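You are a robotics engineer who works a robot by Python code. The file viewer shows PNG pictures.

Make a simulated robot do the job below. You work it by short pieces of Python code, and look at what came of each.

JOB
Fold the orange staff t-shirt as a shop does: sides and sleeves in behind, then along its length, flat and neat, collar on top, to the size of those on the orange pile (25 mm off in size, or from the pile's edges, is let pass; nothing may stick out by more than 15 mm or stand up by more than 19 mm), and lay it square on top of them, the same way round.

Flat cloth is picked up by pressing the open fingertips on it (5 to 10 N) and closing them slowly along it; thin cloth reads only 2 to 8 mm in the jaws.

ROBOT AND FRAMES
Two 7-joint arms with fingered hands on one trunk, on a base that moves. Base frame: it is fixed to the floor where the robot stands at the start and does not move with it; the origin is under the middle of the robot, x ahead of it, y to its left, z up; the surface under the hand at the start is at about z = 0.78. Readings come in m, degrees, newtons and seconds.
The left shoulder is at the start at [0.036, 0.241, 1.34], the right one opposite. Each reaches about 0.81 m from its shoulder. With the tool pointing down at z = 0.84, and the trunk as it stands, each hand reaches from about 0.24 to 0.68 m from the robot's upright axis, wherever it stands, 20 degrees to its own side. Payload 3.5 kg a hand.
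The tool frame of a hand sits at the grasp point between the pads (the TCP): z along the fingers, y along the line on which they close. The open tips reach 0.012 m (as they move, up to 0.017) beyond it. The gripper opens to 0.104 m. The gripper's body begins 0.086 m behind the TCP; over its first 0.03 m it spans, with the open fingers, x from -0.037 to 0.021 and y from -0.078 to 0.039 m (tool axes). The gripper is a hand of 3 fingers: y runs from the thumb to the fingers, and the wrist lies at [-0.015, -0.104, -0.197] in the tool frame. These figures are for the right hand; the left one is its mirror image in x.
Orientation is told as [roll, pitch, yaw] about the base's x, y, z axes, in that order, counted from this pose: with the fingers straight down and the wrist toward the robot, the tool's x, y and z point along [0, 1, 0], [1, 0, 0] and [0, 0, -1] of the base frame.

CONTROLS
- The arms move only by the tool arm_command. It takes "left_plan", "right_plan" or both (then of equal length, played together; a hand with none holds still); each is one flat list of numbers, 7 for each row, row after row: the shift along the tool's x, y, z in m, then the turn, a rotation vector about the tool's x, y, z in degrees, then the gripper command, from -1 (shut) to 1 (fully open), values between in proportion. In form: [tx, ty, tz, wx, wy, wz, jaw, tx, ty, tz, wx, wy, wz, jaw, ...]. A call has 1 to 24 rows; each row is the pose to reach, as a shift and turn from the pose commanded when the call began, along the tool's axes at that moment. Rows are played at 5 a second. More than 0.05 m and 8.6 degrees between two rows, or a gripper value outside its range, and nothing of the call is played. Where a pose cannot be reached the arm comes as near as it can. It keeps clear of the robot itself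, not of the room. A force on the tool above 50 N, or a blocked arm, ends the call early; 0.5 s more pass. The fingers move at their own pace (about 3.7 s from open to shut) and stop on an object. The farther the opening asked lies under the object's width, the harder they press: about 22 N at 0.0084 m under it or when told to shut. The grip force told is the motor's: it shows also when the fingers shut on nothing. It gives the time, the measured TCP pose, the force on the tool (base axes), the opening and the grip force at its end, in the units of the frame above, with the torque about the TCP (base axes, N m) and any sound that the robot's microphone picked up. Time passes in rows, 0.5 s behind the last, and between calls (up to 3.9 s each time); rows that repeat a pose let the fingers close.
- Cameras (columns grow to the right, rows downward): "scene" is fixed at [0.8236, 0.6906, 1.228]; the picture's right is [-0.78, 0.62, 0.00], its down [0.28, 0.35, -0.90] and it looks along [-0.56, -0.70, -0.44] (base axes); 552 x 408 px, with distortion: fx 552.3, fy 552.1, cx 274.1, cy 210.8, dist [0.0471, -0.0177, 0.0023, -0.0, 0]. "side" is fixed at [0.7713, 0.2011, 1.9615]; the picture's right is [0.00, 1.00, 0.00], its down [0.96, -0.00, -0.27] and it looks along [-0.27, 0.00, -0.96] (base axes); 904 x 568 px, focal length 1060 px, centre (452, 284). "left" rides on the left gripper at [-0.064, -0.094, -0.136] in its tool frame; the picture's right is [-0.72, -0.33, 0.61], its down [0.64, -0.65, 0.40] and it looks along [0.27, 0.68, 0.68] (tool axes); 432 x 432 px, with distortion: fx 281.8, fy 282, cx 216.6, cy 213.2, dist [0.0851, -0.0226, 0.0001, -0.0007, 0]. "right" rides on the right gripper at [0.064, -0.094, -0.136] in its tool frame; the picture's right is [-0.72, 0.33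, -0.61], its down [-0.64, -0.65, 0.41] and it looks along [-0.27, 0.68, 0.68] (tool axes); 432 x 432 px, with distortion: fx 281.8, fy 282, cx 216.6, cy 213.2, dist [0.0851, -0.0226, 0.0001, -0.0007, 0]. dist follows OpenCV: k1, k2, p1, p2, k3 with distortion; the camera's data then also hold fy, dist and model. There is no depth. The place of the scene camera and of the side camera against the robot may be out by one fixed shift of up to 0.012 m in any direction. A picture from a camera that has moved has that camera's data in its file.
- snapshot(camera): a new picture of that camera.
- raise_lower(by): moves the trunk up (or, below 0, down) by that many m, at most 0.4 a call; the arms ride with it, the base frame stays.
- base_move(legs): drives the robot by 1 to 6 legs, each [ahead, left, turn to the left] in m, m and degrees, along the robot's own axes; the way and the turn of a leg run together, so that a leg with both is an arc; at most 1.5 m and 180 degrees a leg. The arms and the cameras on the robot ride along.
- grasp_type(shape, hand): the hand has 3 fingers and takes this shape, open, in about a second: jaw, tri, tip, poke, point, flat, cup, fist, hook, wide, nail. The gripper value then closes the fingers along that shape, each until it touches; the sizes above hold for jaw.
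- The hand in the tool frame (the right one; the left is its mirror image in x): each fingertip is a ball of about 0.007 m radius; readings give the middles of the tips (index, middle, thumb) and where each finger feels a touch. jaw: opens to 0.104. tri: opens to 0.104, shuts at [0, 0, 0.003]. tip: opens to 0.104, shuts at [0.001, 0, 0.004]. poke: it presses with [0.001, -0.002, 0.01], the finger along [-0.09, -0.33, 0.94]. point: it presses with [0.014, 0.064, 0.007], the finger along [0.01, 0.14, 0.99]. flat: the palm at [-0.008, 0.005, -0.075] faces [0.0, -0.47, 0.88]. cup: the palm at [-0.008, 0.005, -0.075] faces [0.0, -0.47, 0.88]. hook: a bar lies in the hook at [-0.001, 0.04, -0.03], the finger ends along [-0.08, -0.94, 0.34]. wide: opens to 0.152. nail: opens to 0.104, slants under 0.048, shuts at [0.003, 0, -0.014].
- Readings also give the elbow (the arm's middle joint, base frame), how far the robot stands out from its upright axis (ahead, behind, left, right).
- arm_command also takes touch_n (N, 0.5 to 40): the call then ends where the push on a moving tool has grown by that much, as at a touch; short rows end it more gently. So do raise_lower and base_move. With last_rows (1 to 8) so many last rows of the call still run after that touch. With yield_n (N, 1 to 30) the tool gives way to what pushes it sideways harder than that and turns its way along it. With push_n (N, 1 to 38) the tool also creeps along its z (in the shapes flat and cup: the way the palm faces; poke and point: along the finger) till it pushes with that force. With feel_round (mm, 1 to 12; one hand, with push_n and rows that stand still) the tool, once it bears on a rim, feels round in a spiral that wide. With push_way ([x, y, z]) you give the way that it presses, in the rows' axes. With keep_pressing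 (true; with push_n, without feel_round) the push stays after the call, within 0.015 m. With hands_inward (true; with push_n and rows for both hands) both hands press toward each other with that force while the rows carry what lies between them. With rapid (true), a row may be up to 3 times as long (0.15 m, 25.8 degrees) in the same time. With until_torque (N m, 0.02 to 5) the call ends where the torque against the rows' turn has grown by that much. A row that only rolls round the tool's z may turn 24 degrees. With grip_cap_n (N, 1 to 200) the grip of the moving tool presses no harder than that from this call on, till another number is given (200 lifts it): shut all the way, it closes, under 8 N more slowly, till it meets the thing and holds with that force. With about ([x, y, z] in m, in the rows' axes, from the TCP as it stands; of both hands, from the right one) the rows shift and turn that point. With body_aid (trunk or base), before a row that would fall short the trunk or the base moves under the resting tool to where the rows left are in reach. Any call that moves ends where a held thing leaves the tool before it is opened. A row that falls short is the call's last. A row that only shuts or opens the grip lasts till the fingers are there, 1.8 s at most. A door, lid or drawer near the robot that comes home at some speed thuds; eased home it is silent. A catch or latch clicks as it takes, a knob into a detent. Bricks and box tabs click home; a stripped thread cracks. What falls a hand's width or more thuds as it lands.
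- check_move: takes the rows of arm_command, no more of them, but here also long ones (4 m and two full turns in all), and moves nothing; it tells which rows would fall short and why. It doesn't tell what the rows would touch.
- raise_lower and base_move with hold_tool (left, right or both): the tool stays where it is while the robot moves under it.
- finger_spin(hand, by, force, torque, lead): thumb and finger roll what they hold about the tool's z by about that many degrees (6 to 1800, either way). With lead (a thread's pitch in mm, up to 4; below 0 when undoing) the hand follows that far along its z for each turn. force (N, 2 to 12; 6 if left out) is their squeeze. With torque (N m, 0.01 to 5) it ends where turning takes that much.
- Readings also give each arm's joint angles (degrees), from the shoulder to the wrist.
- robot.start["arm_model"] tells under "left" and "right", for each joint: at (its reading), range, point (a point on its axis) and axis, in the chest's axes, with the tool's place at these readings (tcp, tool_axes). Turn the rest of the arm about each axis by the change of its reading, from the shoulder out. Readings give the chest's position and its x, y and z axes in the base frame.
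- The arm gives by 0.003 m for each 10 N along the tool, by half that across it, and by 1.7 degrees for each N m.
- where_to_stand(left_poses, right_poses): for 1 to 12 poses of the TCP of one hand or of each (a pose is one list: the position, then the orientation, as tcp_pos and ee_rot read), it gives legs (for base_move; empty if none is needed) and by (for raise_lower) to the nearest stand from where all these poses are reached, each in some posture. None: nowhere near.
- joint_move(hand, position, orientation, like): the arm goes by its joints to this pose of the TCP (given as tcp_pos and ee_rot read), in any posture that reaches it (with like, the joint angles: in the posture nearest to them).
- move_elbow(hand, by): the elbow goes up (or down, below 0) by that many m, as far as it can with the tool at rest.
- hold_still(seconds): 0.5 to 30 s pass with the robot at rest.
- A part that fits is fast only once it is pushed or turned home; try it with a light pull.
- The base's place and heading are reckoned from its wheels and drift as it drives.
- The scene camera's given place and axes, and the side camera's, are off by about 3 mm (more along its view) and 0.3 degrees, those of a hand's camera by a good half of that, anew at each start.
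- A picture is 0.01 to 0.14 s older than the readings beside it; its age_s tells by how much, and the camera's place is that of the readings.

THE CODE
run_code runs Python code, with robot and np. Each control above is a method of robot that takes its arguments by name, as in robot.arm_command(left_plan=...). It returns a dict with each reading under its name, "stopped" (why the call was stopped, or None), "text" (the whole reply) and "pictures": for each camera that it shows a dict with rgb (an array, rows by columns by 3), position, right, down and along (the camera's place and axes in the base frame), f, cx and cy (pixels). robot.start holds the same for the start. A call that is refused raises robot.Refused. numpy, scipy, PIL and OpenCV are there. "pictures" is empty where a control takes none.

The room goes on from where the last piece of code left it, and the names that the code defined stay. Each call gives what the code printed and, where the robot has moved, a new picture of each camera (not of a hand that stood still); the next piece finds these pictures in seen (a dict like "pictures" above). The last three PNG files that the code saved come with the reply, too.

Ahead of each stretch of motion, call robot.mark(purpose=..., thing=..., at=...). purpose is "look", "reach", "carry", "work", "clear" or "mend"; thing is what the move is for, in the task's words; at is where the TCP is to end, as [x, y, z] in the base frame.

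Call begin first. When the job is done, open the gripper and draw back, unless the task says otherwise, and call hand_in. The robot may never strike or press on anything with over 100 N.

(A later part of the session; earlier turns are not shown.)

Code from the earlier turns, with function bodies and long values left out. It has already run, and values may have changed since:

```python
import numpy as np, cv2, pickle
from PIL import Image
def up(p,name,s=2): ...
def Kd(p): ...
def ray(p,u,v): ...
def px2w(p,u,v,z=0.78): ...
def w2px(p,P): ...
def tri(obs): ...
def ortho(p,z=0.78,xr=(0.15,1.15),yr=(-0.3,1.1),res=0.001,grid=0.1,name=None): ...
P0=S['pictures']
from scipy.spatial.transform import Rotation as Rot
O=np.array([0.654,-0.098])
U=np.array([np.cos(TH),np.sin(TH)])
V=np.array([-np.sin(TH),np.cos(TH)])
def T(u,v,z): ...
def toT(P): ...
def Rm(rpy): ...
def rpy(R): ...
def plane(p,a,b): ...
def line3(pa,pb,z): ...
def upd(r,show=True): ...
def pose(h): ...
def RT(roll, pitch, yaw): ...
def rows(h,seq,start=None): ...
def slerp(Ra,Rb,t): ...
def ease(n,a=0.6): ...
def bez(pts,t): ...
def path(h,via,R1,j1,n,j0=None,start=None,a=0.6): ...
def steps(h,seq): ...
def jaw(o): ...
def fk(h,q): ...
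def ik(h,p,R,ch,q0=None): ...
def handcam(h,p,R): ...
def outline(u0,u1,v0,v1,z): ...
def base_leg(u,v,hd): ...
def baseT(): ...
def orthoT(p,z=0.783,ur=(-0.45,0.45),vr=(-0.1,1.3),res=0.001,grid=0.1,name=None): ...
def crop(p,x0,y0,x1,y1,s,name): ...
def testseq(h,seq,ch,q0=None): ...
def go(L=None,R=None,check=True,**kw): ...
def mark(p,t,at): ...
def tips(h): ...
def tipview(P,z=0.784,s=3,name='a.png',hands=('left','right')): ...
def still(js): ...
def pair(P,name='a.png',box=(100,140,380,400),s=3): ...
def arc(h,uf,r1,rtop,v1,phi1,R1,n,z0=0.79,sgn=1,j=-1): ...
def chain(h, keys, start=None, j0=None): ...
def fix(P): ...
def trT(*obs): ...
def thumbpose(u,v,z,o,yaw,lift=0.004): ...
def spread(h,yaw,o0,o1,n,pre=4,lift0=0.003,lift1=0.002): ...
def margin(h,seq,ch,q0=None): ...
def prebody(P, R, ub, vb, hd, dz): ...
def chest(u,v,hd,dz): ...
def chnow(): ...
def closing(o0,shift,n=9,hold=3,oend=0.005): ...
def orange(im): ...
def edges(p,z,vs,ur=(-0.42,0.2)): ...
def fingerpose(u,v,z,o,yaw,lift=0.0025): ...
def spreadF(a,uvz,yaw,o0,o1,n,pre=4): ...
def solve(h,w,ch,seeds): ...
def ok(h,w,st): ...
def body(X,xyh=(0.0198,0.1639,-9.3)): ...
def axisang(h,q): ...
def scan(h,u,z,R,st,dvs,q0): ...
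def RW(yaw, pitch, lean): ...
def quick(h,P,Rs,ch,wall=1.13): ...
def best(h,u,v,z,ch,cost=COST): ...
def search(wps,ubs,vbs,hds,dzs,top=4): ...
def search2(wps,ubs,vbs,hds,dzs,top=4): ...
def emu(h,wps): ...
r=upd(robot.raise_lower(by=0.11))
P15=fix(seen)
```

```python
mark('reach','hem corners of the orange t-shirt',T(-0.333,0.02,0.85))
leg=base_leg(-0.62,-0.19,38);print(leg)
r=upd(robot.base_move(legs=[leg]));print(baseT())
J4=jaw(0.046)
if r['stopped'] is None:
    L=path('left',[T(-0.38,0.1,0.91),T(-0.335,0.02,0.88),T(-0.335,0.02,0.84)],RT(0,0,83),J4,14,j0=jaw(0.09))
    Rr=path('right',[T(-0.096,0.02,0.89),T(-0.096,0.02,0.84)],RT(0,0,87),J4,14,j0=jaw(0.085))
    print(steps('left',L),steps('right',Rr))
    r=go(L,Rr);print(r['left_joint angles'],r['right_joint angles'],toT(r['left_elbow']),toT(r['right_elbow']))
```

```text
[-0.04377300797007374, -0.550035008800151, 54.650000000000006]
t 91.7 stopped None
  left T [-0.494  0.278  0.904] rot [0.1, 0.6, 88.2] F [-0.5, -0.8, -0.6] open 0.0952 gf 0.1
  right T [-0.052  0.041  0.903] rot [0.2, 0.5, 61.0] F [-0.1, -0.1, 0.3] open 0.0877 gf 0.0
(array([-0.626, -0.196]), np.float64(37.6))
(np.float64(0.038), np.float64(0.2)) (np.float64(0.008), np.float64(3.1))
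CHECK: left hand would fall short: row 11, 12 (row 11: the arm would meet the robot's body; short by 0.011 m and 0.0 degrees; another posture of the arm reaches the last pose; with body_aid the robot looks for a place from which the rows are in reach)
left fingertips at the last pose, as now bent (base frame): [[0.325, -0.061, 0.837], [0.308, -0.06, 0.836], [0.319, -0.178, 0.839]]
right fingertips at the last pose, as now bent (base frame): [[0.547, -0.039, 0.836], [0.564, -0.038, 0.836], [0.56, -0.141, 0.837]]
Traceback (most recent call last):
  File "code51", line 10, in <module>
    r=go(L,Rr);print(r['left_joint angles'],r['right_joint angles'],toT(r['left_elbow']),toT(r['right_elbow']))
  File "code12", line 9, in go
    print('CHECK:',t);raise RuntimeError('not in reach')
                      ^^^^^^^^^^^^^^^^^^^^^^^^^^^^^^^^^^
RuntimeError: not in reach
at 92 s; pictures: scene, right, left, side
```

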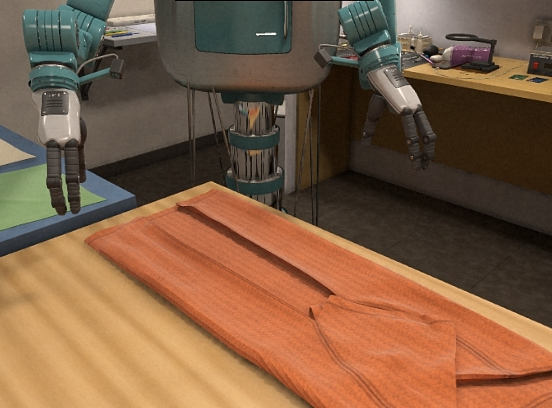

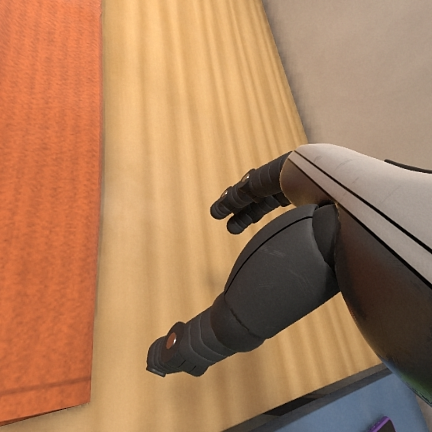

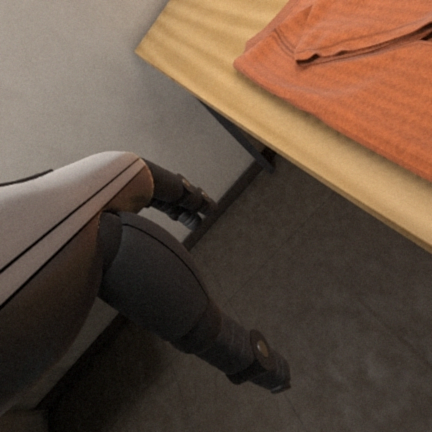

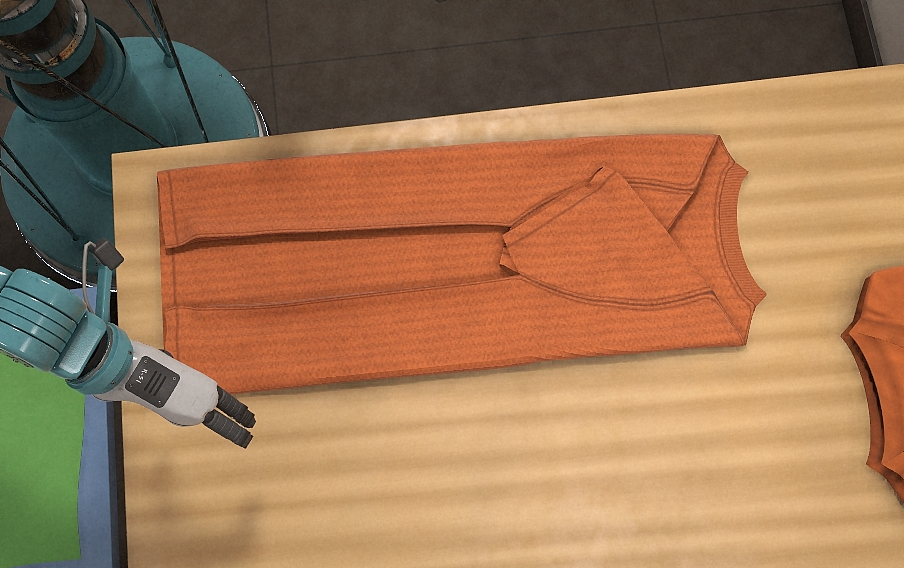

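```python
P16=fix(seen)
print('far hem corner',toT(px2w(P16['right'],89,403,0.785)),toT(px2w(P15['side'],166.5,401,0.785)))
print('near shoulder',toT(px2w(P16['left'],233,66,0.786)),toT(px2w(P16['side'],720,135,0.786)))
print('table corner',toT(px2w(P16['left'],135,52,0.78)))
Image.fromarray(np.vstack([orthoT(P16[c],z=0.786,vr=(-0.1,0.8),ur=(-0.42,0.0),res=0.0007,grid=0.05) for c in ('right','left')])).save('a.png')
def emu2(h,seq):
    # seq: (stand or None, P, R)
    c0,C0=chnow();out=[]
    for st,P,R in seq:
        if st is None: out.append((P,R,0));continue
        b,hd=baseT();D=Rot.from_euler('z',hd-st[2],degrees=True).as_matrix()
        out.append((T(*b,0)+D@(P-T(st[0],st[1],0)),D@R,0))
    return robot.check_move(**{h+'_plan':rows(h,out)})['text'].split('\n')[0][:300]
for yw in (83,75):
  for pit in (0,15):
    L=path('left',[T(-0.38,0.16,0.89),T(-0.335,0.06,0.84),T(-0.335,0.022,0.825)],RT(0,0,yw),J4,8)
    seq=[(None,p,R) for p,R,j in L]+[(None,T(-0.335,0.022,0.797),RT(0,0,yw))]
    seq+=[(None,T(-0.335+0.008*t,0.022+0.17*t,0.797+0.24*t),RT(0,pit*t,yw)) for t in np.linspace(0.1,1,6)]
    print(yw,pit,'up',emu2('left',seq))
    for vb in (0.42,0.38,0.34):
        s2=seq[-7::2]+[((-0.626,vb,37.6),T(-0.313+0.008*t,0.50+0.19*t,1.037-0.227*t),RT(0,pit*(1-t),yw)) for t in np.linspace(0,1,10)]
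        print('   ',vb,emu2('left',seq[:8]+s2))
for vb in (0.42,0.38,0.34):
    s2=[(None,T(-0.096,0.02,0.797),RT(0,0,85)),(None,T(-0.09,0.19,1.037),RT(0,0,85))]+[((-0.626,vb,37.6),T(-0.08+0.008*t,0.50+0.19*t,1.037-0.227*t),RT(0,0,85)) for t in np.linspace(0,1,10)]+[((-0.626,vb,37.6),T(-0.072,0.72,0.80),RT(0,0,85))]
    print('R',vb,emu2('right',s2))
```

```text
far hem corner [-0.083 -0.024  0.785] [-0.077 -0.01   0.785]
near shoulder [-0.321  0.652  0.786] [-0.318  0.665  0.786]
table corner [-0.391  1.187  0.78 ]
83 0 up every row is in reach
    0.42 left hand would fall short: row 13, 14 (row 13: joint 2, 6 at its end (1 is at the shoulder); short by 0.028 m and 0.0 degrees; another posture of the arm reaches the last pose; with body_aid the robot looks for a place from which the rows are in reach)
    0.38 every row is in reach
    0.34 every row is in reach
83 15 up every row is in reach
    0.42 every row is in reach
    0.38 every row is in reach
    0.34 every row is in reach
75 0 up every row is in reach
    0.42 left hand would fall short: row 13 (row 13: joint 2, 6 at its end (1 is at the shoulder); short by 0.018 m and 0.0 degrees; another posture of the arm reaches the last pose; with body_aid the robot looks for a place from which the rows are in reach)
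    0.38 every row is in reach
    0.34 every row is in reach
75 15 up every row is in reach
    0.42 every row is in reach
    0.38 every row is in reach
    0.34 every row is in reach
R 0.42 right hand would fall short: row 13 (row 13: the arm is stretched; short by 0.008 m and 0.0 degrees; the last pose is in reach with the trunk moved by -0.1 m; with body_aid the robot looks for a place from which the rows are in reach)
R 0.38 right hand would fall short: row 12, 13 (row 12: the arm is stretched; short by 0.01 m and 0.0 degrees; the last pose is in reach with the trunk moved by -0.15 m; with body_aid the robot looks for a place from which the rows are in reach)
R 0.34 right hand would fall short: row 11, 12, 13 (row 11: the arm is stretched; short by 0.011 m and 0.0 degrees; the last pose is in reach with the trunk moved by -0.2 m; with body_aid the robot looks for a place from which the rows are in reach)
at 99 s; pictures: scene, side, a.png
```

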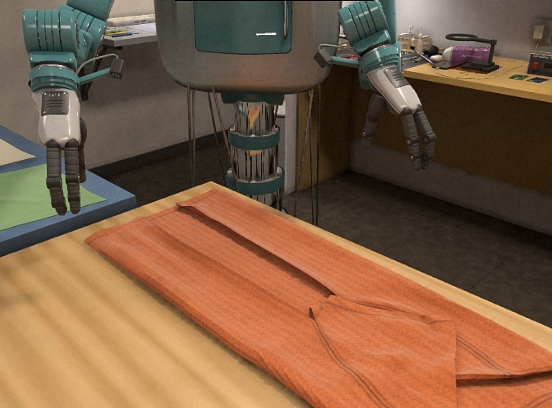

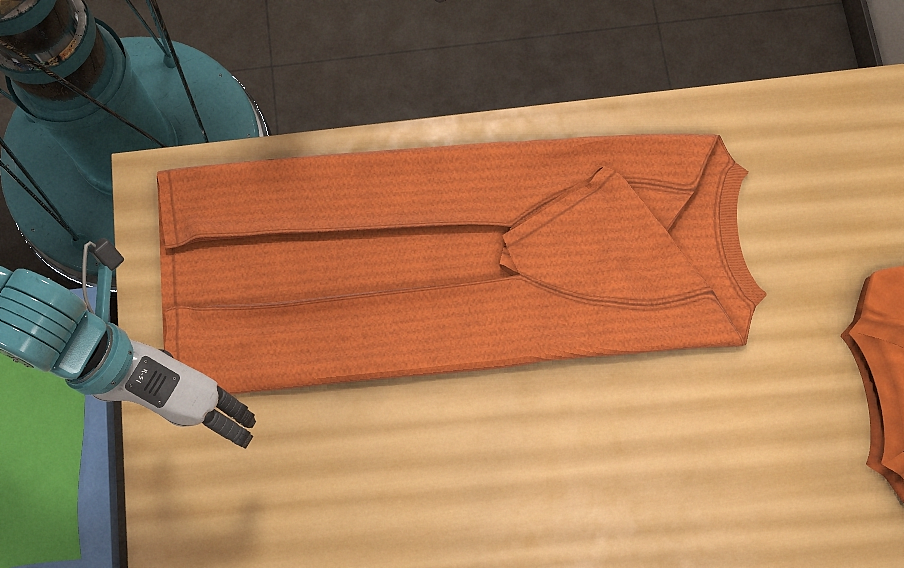

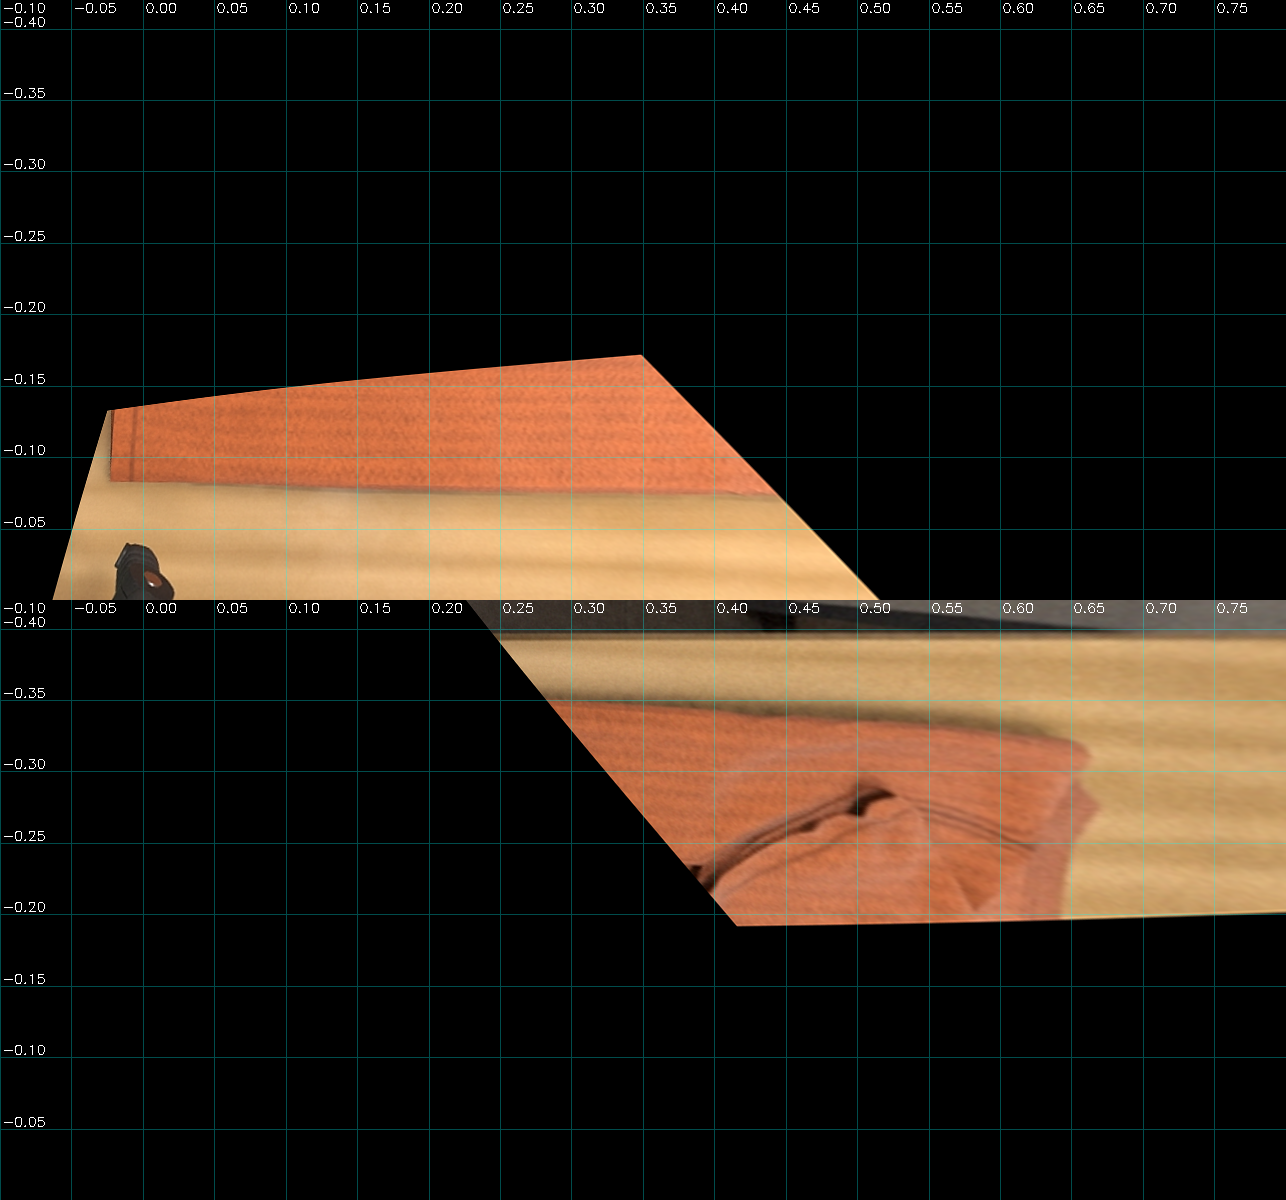

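```python
O0=O.copy();SH0=np.r_[0.0035*U,0]
def setdrift(du,dv):
    global O,DR
    DR=np.r_[du*U+dv*V,0];O=O0+DR[:2]
def fix(P):
    P=dict(P)
    if 'side' in P: s=dict(P['side']);s['position']=P0['side']['position']+SH0+DR;P['side']=s
    if 'scene' in P: s=dict(P['scene']);s['position']=P0['scene']['position']+SH0+DR;P['scene']=s
    return P
setdrift(-0.0065,-0.0135)
J4=jaw(0.048)
gl=T(-0.334,0.029,0.815);gr=T(-0.097,0.027,0.815)
L=path('left',[T(-0.375,0.17,0.89),T(-0.334,0.06,0.845),gl],RT(0,0,84),J4,14,j0=jaw(0.09))
Rr=path('right',[T(-0.097,0.027,0.89),gr],RT(0,0,87),J4,14,j0=jaw(0.085))
print(steps('left',L),steps('right',Rr))
mark('reach','hem corners of the orange t-shirt',gl)
r=go(L,Rr);print(r['left_joint angles'],r['right_joint angles'],toT(r['left_elbow']),toT(r['right_elbow']))
```

```text
(np.float64(0.035), np.float64(0.3)) (np.float64(0.01), np.float64(3.1))
t 103.3 stopped None
  left T [-0.334  0.029  0.815] rot [0.1, -0.1, 90.9] F [-0.3, 0.3, -0.2] open 0.048 gf 0.0
  right T [-0.097  0.027  0.815] rot [0.0, 0.2, 93.8] F [-0.7, -0.4, 0.7] open 0.0474 gf 0.0
[24.2, -6.0, -66.7, 84.0, -19.8, -110.4, 105.4] [35.3, 18.3, -30.7, 68.0, 50.4, -57.6, -36.2] [-0.604  0.061  1.004] [-0.251 -0.303  1.043]
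at 103 s; pictures: scene, right, left, side
```

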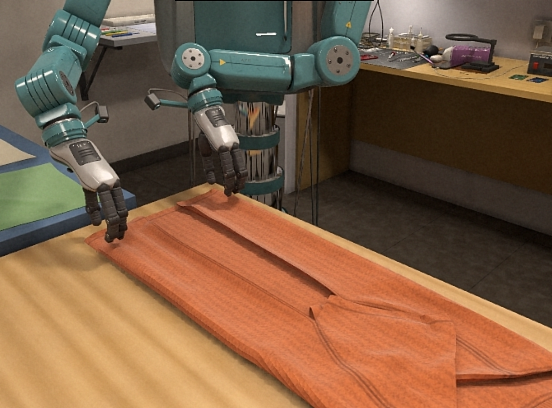

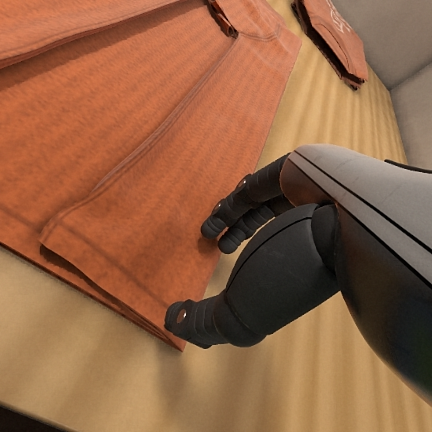

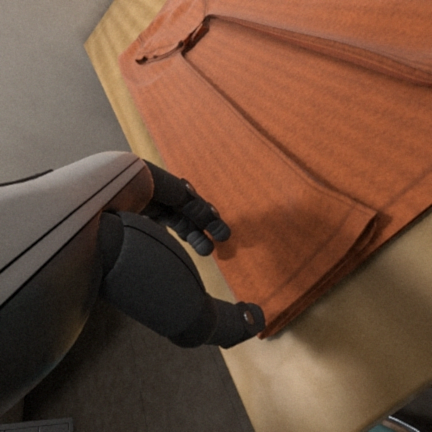

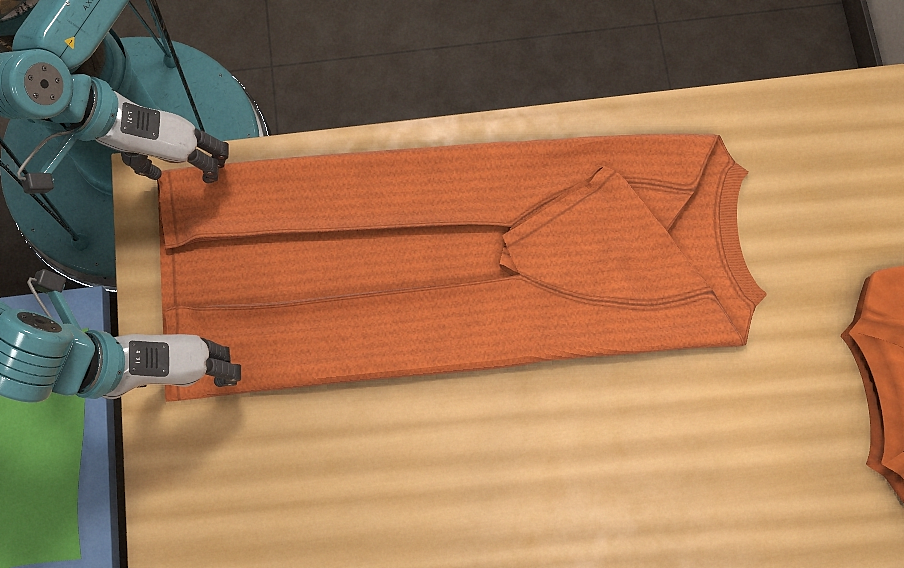

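```python
P17=fix(seen);tipview(P17,z=0.786)
print(toT(px2w(P17['left'],262,339,0.783)),toT(px2w(P17['right'],182,352,0.783)))
for h in ('left','right'):print([toT(t).round(4) for t in tips(h)])
seq=[(None,T(-0.334,0.044,0.797),RT(0,0,84))]+[(None,T(-0.334+0.006*t,0.044+0.17*t,0.797+0.24*t),RT(0,15*t,84)) for t in np.linspace(0.1,1,10)]
print(emu2('left',seq))
```

```text
[-0.349 -0.002  0.783] [-0.076 -0.011  0.783]
[array([-0.325,  0.059,  0.811]), array([-0.341,  0.061,  0.812]), array([-0.337, -0.003,  0.812])]
[array([-0.102,  0.058,  0.81 ]), array([-0.084,  0.057,  0.811]), array([-0.098, -0.005,  0.812])]
every row is in reach
at 103 s; pictures: scene, side, a.png
```

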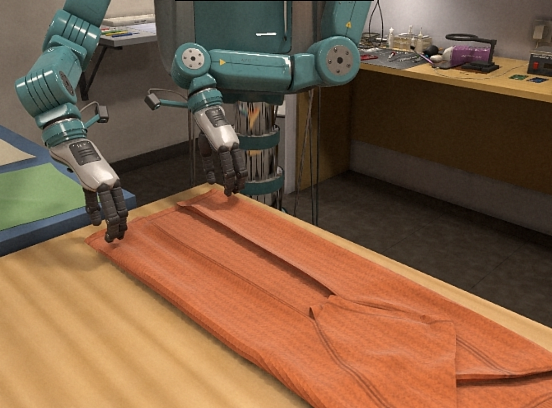

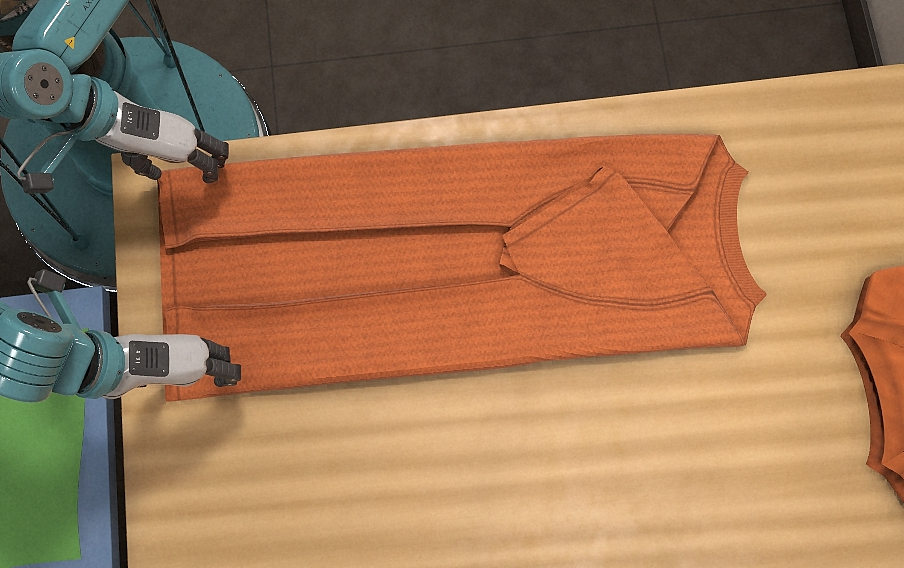

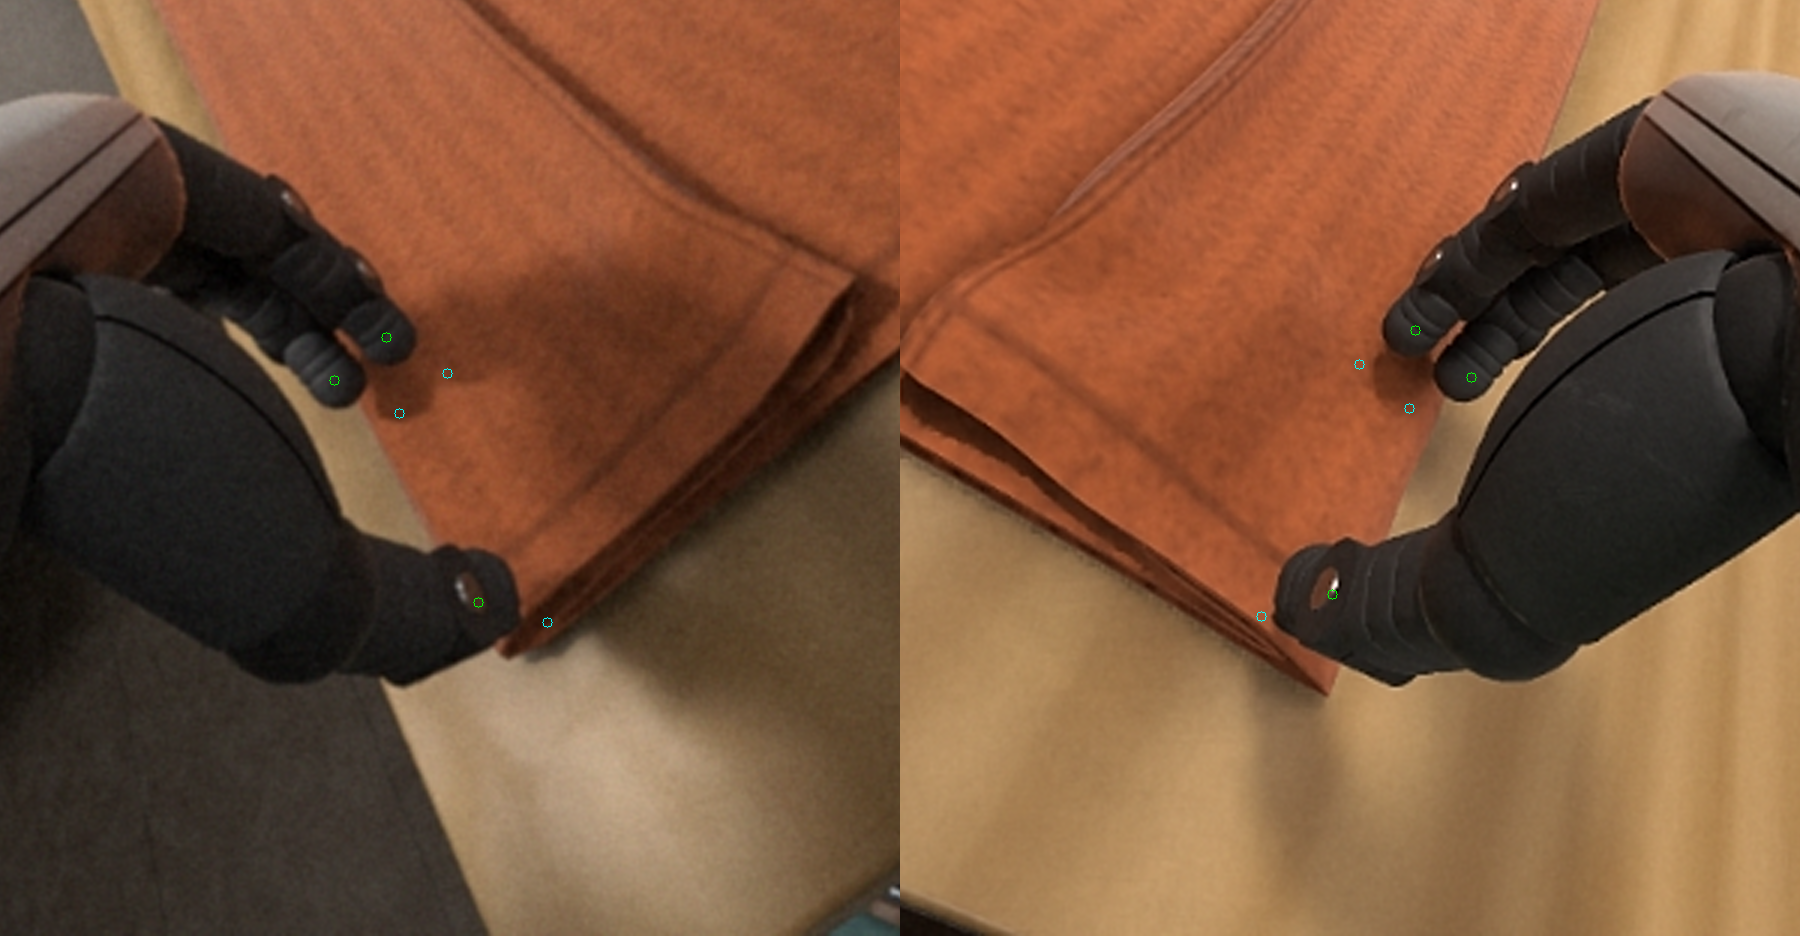

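```python
L=chain('left',[(T(-0.331,0.038,0.803),RT(0,0,84),J4,3)]);Rr=chain('right',[(T(-0.097,0.030,0.803),RT(0,0,87),J4,3)])
mark('work','pinch up the hem corners',T(-0.331,0.05,0.795))
r=go(L,Rr)
r=upd(robot.arm_command(left_plan=still([J4]*6),right_plan=still([J4]*6),push_n=8))
if min(r['left_force'][2],r['right_force'][2])>5:
    r=upd(robot.arm_command(left_plan=closing(0.048,0.014,n=11,oend=0.008),right_plan=closing(0.048,0.014,n=11,oend=0.008),push_n=8));print(r['left_fingertips'],r['right_fingertips'])
```

```text
t 104.3 stopped None
  left T [-0.332  0.038  0.803] rot [-0.2, 0.1, 91.0] F [-0.2, -0.4, 0.5] open 0.048 gf 0.0
  right T [-0.098  0.03   0.803] rot [-0.2, -0.2, 94.3] F [0.5, -0.2, 0.4] open 0.0474 gf 0.0
t 106.0 stopped None
  left T [-0.331  0.038  0.795] rot [-0.4, 0.0, 90.9] F [0.9, 0.1, 9.0] open 0.0477 gf 0.0
  right T [-0.097  0.031  0.795] rot [-0.3, -0.2, 94.3] F [-1.4, -0.4, 6.7] open 0.0487 gf 0.0
t 109.4 stopped None
  left T [-0.329  0.05   0.794] rot [-0.5, 0.1, 90.8] F [0.6, -2.5, 7.0] open 0.0081 gf 21.6
  right T [-0.095  0.045  0.794] rot [-0.2, -0.4, 94.2] F [0.3, -1.0, 8.4] open 0.0074 gf 22.1
[[-0.0047, 0.0087, 0.0027], [0.0111, 0.0079, 0.0028], [-0.0003, -0.0077, 0.0009]] [[0.0061, 0.0099, 0.0036], [-0.0102, 0.0085, 0.003], [0.0022, -0.0076, 0.0021]]
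at 109 s; pictures: scene, right, left, side
```

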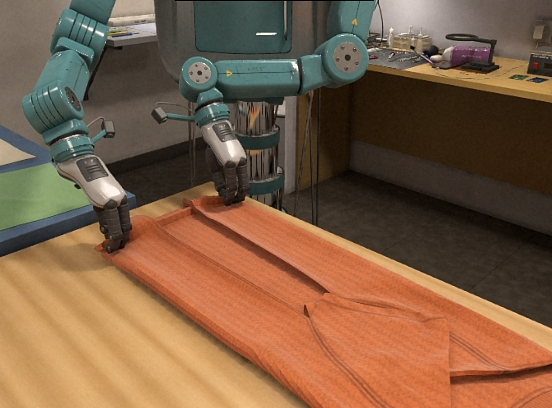

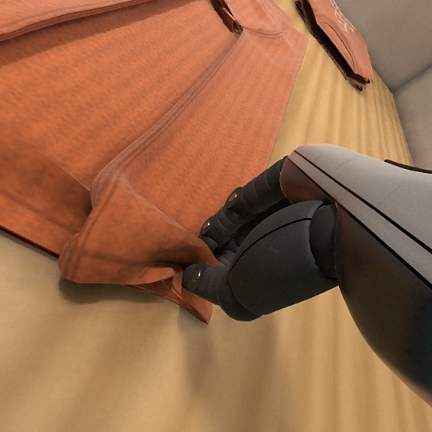

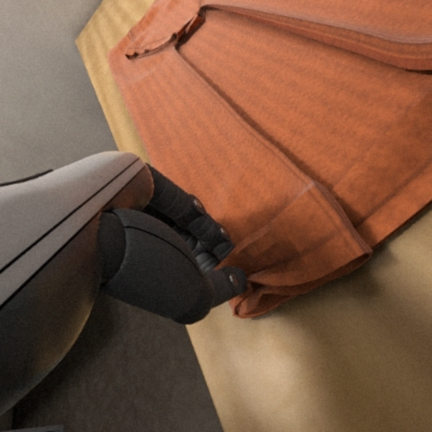

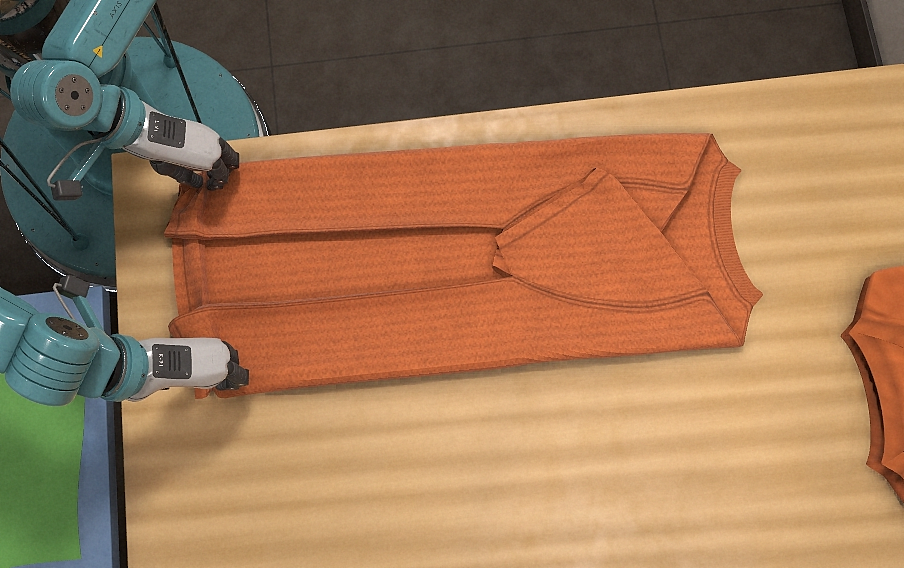

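```python
P18=fix(seen);pair(P18,box=(130,150,410,350))
orthoT(P18['side'],z=0.787,vr=(-0.1,0.8),ur=(-0.42,0.02),res=0.0006,grid=0.05,name='c.png')
for uv in ((741.5,170),(763,294),(711,134),(742.5,346)):print(toT(px2w(P18['side'],*uv,0.785)))
print([(e[0],float(e[1]),float(e[2])) for e in edges(P18['side'],0.786,[0.12,0.2,0.3,0.4,0.5,0.6,0.63])])
```

```text
[-0.271  0.682  0.785]
[-0.118  0.677  0.785]
[-0.321  0.655  0.785]
[-0.061  0.641  0.785]
[(0.12, -0.351, -0.075), (0.2, -0.348, -0.074), (0.3, -0.343, -0.071), (0.4, -0.339, -0.071), (0.5, -0.335, -0.067), (0.6, -0.328, -0.064), (0.63, -0.324, -0.062)]
at 109 s; pictures: a.png, c.png
```

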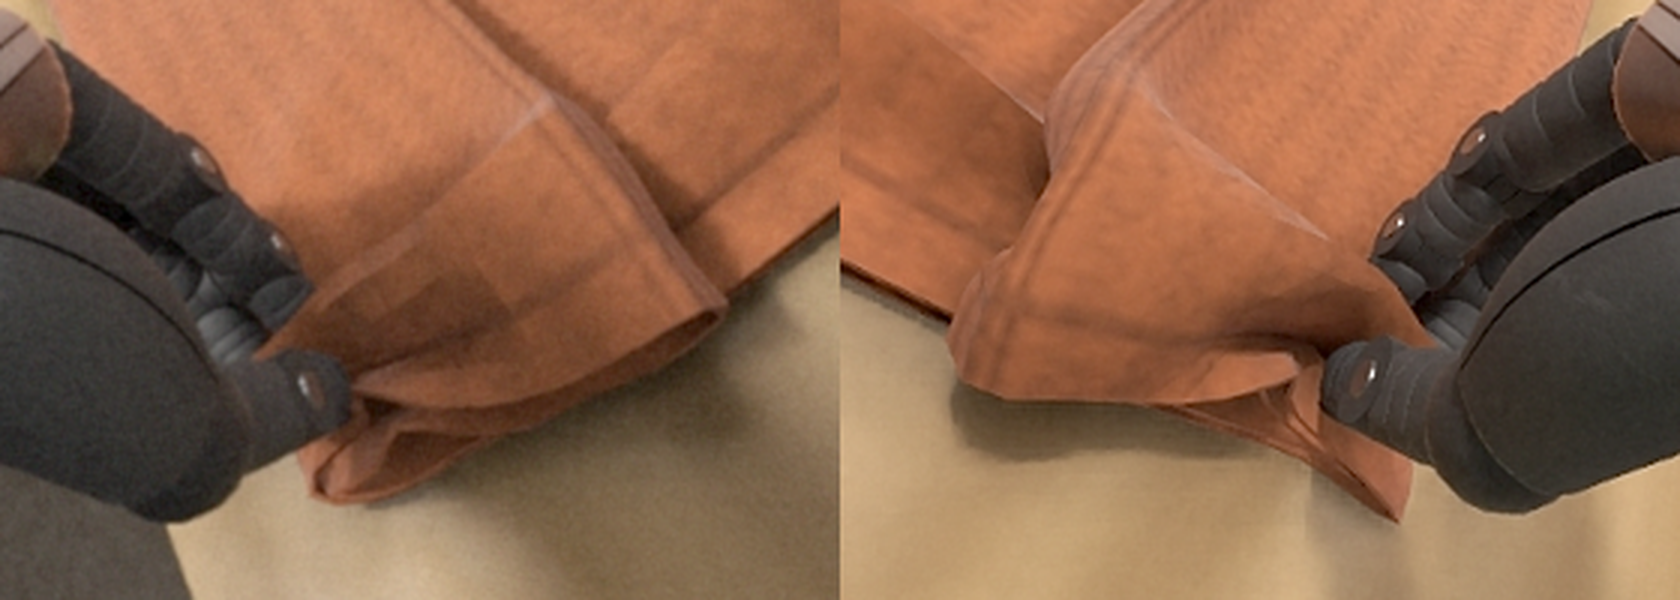

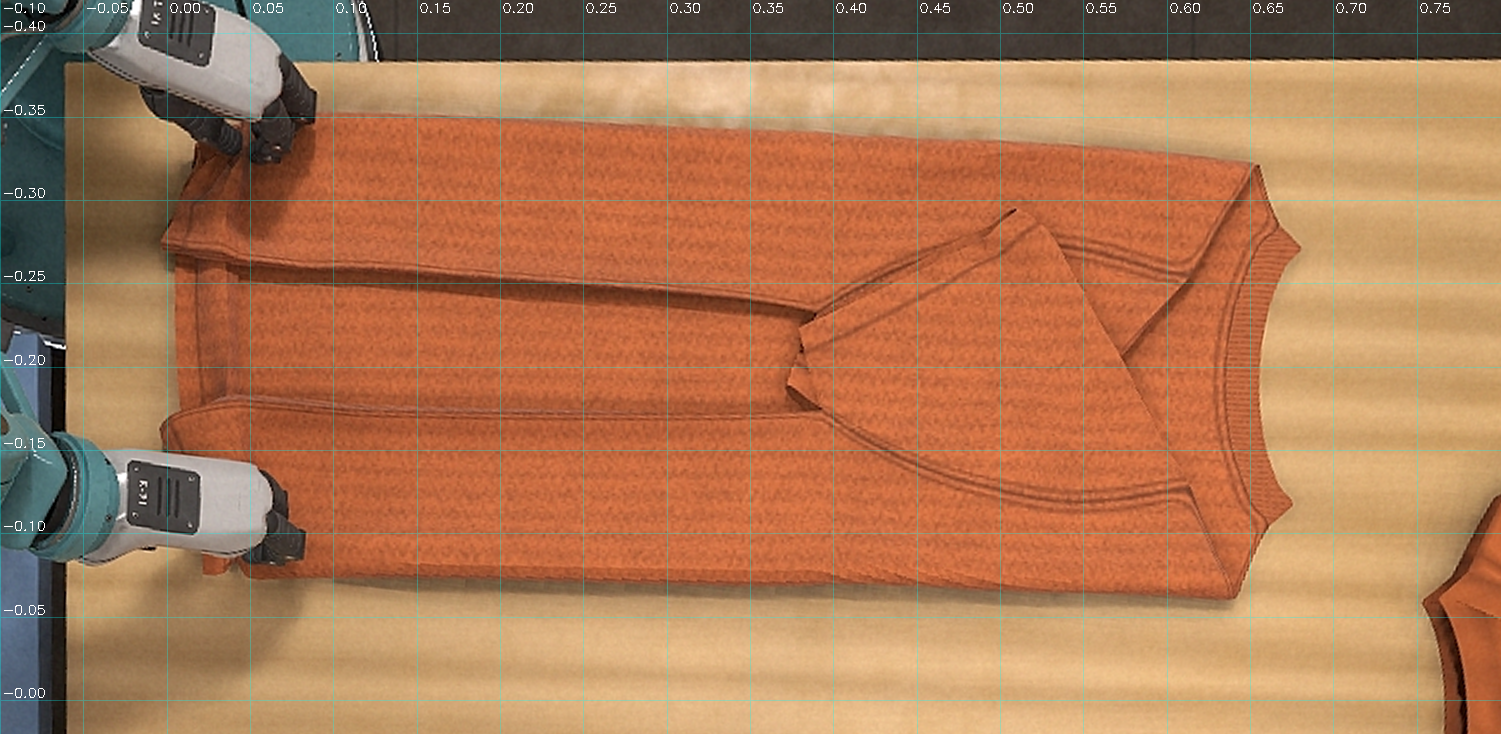

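```python
L=path('left',[T(-0.328,0.065,0.84),T(-0.326,0.14,0.95),T(-0.3235,0.215,1.037)],RT(0,15,84),-1,15)
Rr=path('right',[T(-0.094,0.06,0.84),T(-0.092,0.133,0.95),T(-0.0895,0.207,1.037)],RT(0,0,87),-1,15)
print(steps('left',L),steps('right',Rr))
mark('work','fold the orange t-shirt along its length',T(-0.306,0.663,0.815))
r=go(L,Rr);print(r['left_fingertips'],r['right_fingertips'])
```

```text
(np.float64(0.03), np.float64(1.3)) (np.float64(0.029), np.float64(0.0))
t 114.0 stopped None
  left T [-0.323  0.217  1.034] rot [0.4, 15.0, 91.2] F [0.5, 0.8, -0.6] open 0.0 gf 21.5
  right T [-0.09   0.207  1.032] rot [0.1, 0.0, 93.7] F [-0.7, 0.0, -0.4] open 0.0053 gf 21.7
[[-0.0102, 0.0032, 0.0044], [0.0104, 0.0065, 0.0034], [0.0002, -0.0048, 0.002]] [[0.0041, 0.0103, 0.0045], [-0.0107, 0.009, 0.0025], [0.0022, -0.0076, 0.0021]]
at 114 s; pictures: scene, right, left, side
```

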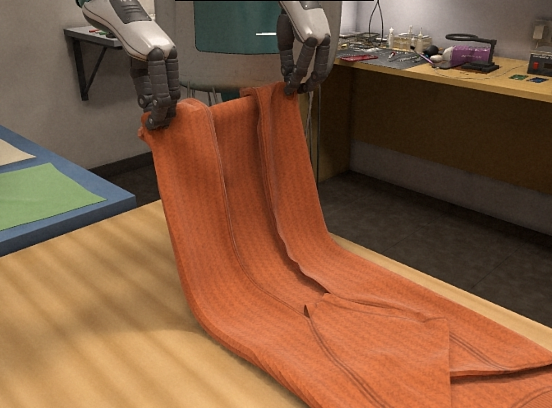

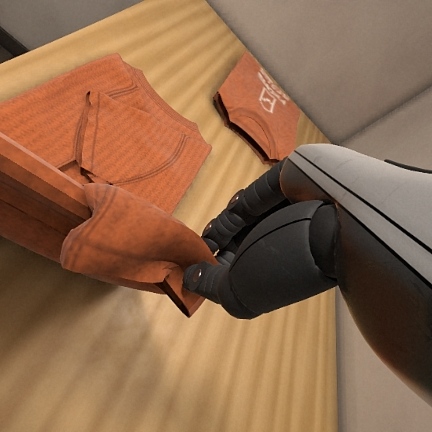

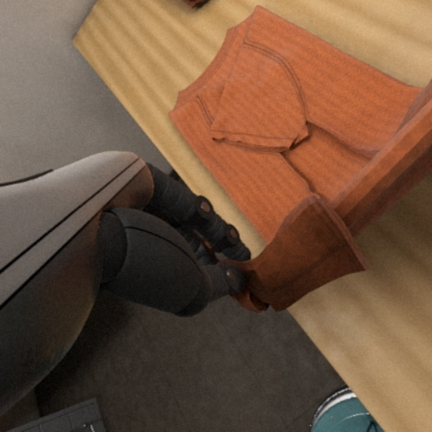

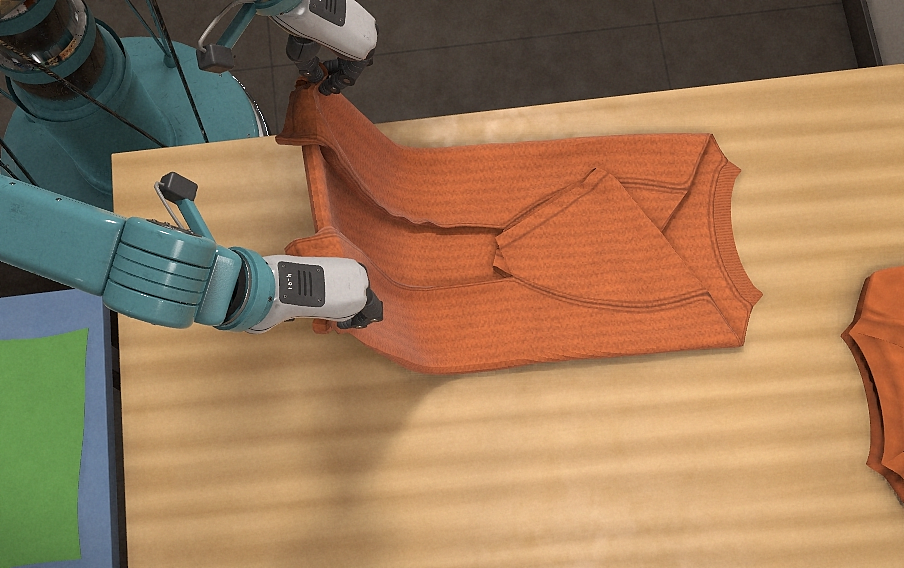

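```python
P19=fix(seen);pair(P19,box=(130,150,410,350))
b,hd=baseT();print(b,hd)
leg=base_leg(b[0]+0.008,b[1]+0.245,hd);leg[2]=0.0
r=upd(robot.base_move(legs=[leg]));print(baseT())
```

```text
[-0.619 -0.183] 37.6
t 116.6 stopped None
  left T [-0.313  0.465  1.033] rot [0.4, 15.0, 91.2] F [0.3, 0.2, -0.7] open 0.0 gf 22.1
  right T [-0.08   0.456  1.031] rot [0.1, 0.0, 93.7] F [-0.3, -0.2, 0.1] open 0.0053 gf 22.0
(array([-0.611,  0.067]), np.float64(37.4))
at 117 s; pictures: scene, right, left, side, a.png
```

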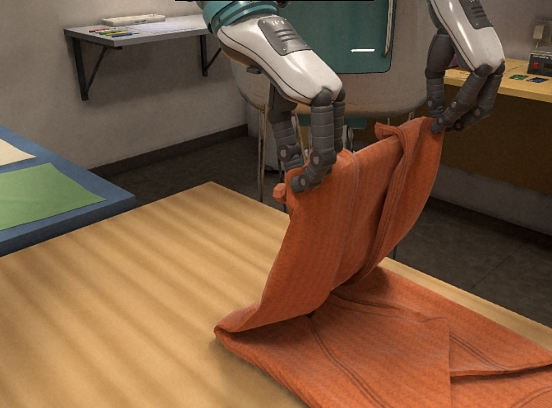

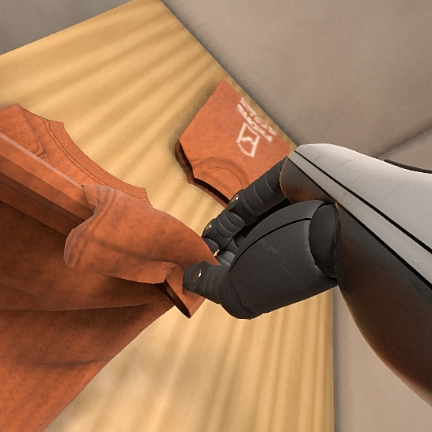

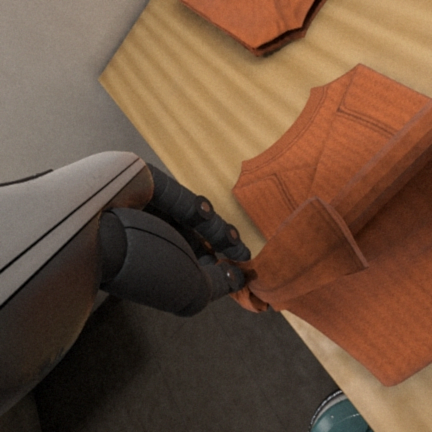

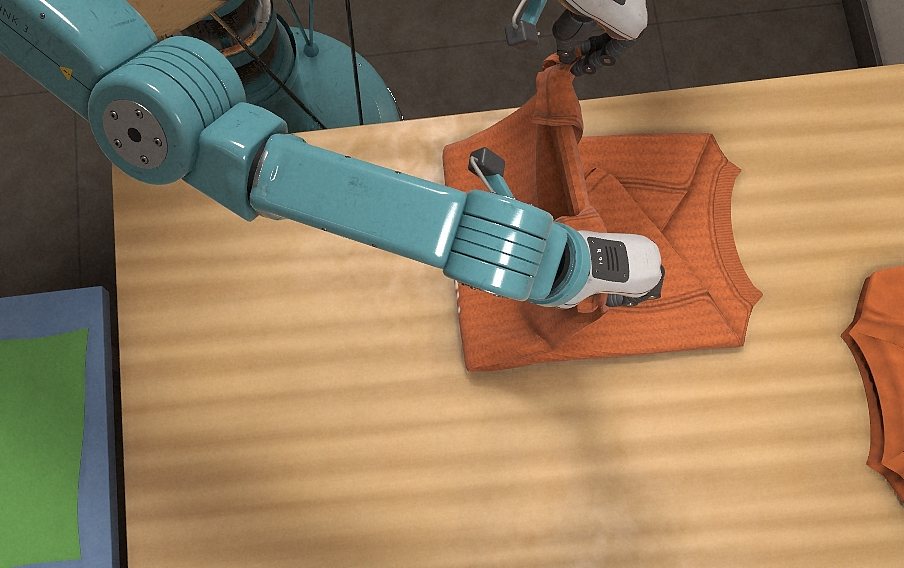

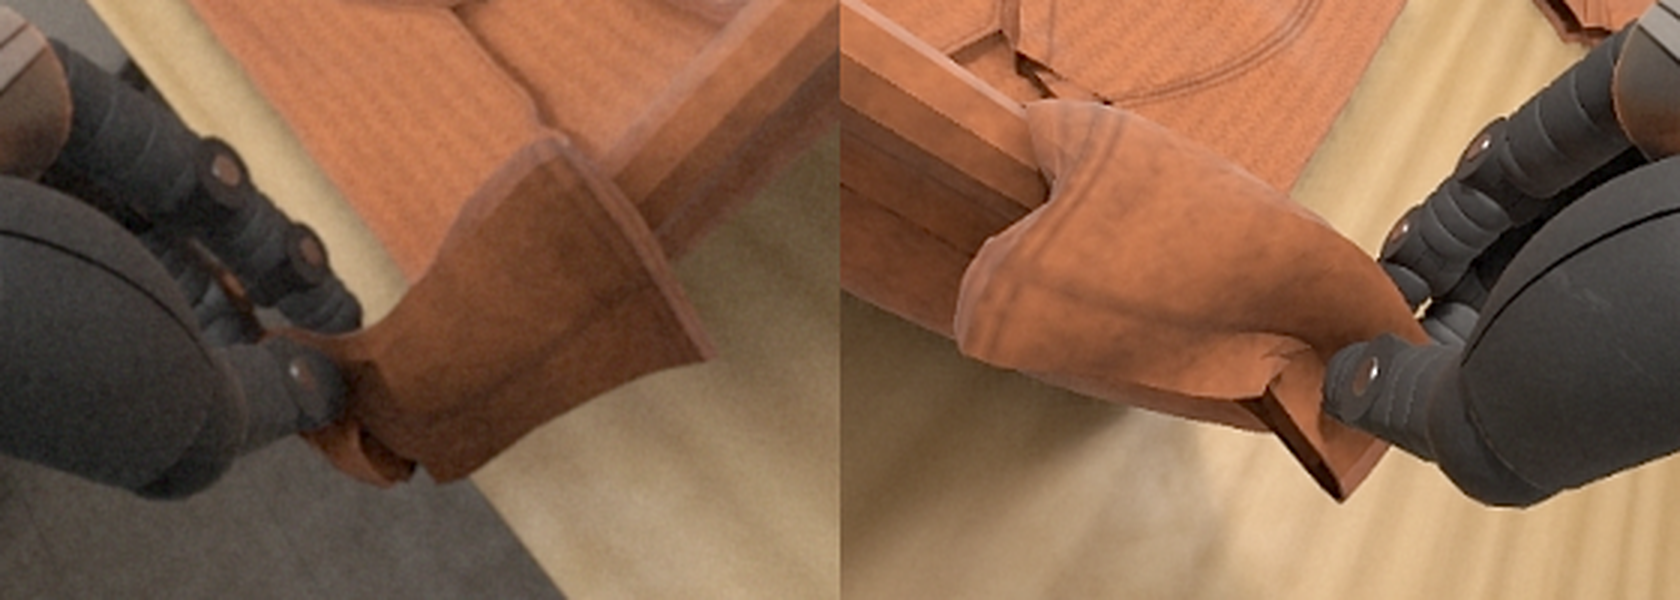

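```python
P20=fix(seen)
orthoT(P20['side'],z=0.79,vr=(0.2,0.8),ur=(-0.42,0.02),res=0.0006,grid=0.05,name='c.png')
for uv in ((443,150),(467,371)):print(toT(px2w(P20['side'],*uv,0.79)))
print('collar tips',[toT(px2w(P20['left'],*uv,0.783)) for uv in ((243,161),(312,89))],'table corner',toT(px2w(P20['left'],98,80,0.78)))
pl,Rl=pose('left');pr,Rr_=pose('right')
for vb in (0.42,0.39):
    st=(-0.608,vb,37.4)
    s=[((-0.611,0.067+(vb-0.067)*t,37.4),pl,Rl) for t in np.linspace(0.1,1,10)]+[(st,T(-0.313+0.007*t,0.465+0.198*t,1.033-0.218*t),RT(0,15-5*t,84)) for t in np.linspace(0.1,1,10)]+[(st,T(-0.3,0.62,0.805),RT(0,-5,84)),(st,T(-0.3,0.69,0.80),RT(0,0,84))]
    print(vb,'L',emu2('left',s))
    s=[((-0.611,0.067+(vb-0.067)*t,37.4),pr,Rr_) for t in np.linspace(0.1,1,10)]+[(st,T(-0.08+0.007*t,0.456+0.195*t,1.033-0.218*t),RT(0,0,87)) for t in np.linspace(0.1,1,10)]+[(st,T(-0.085,0.62,0.805),RT(0,-5,87)),(st,T(-0.085,0.68,0.80),RT(0,0,87))]
    print(vb,'R',emu2('right',s))
```

```text
[-0.338  0.332  0.79 ]
[-0.069  0.327  0.79 ]
collar tips [array([-0.268,  0.685,  0.783]), array([-0.118,  0.679,  0.783])] table corner [-0.384  1.218  0.78 ]
0.42 L left hand would fall short: row 7, 8, 9, 10, 11, 12, 13 (row 7: the arm would meet the other arm; short by 0.038 m and 0.0 degrees; another posture of the arm reaches the last pose; with body_aid the robot looks for a place from which the rows are in reach)
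0.42 R every row is in reach
0.39 L left hand would fall short: row 7, 8, 9, 10, 11, 12, 13 (row 7: the arm would meet the other arm; short by 0.017 m and 0.0 degrees; another posture of the arm reaches the last pose; with body_aid the robot looks for a place from which the rows are in reach)
0.39 R every row is in reach
at 117 s; pictures: scene, side, c.png
```

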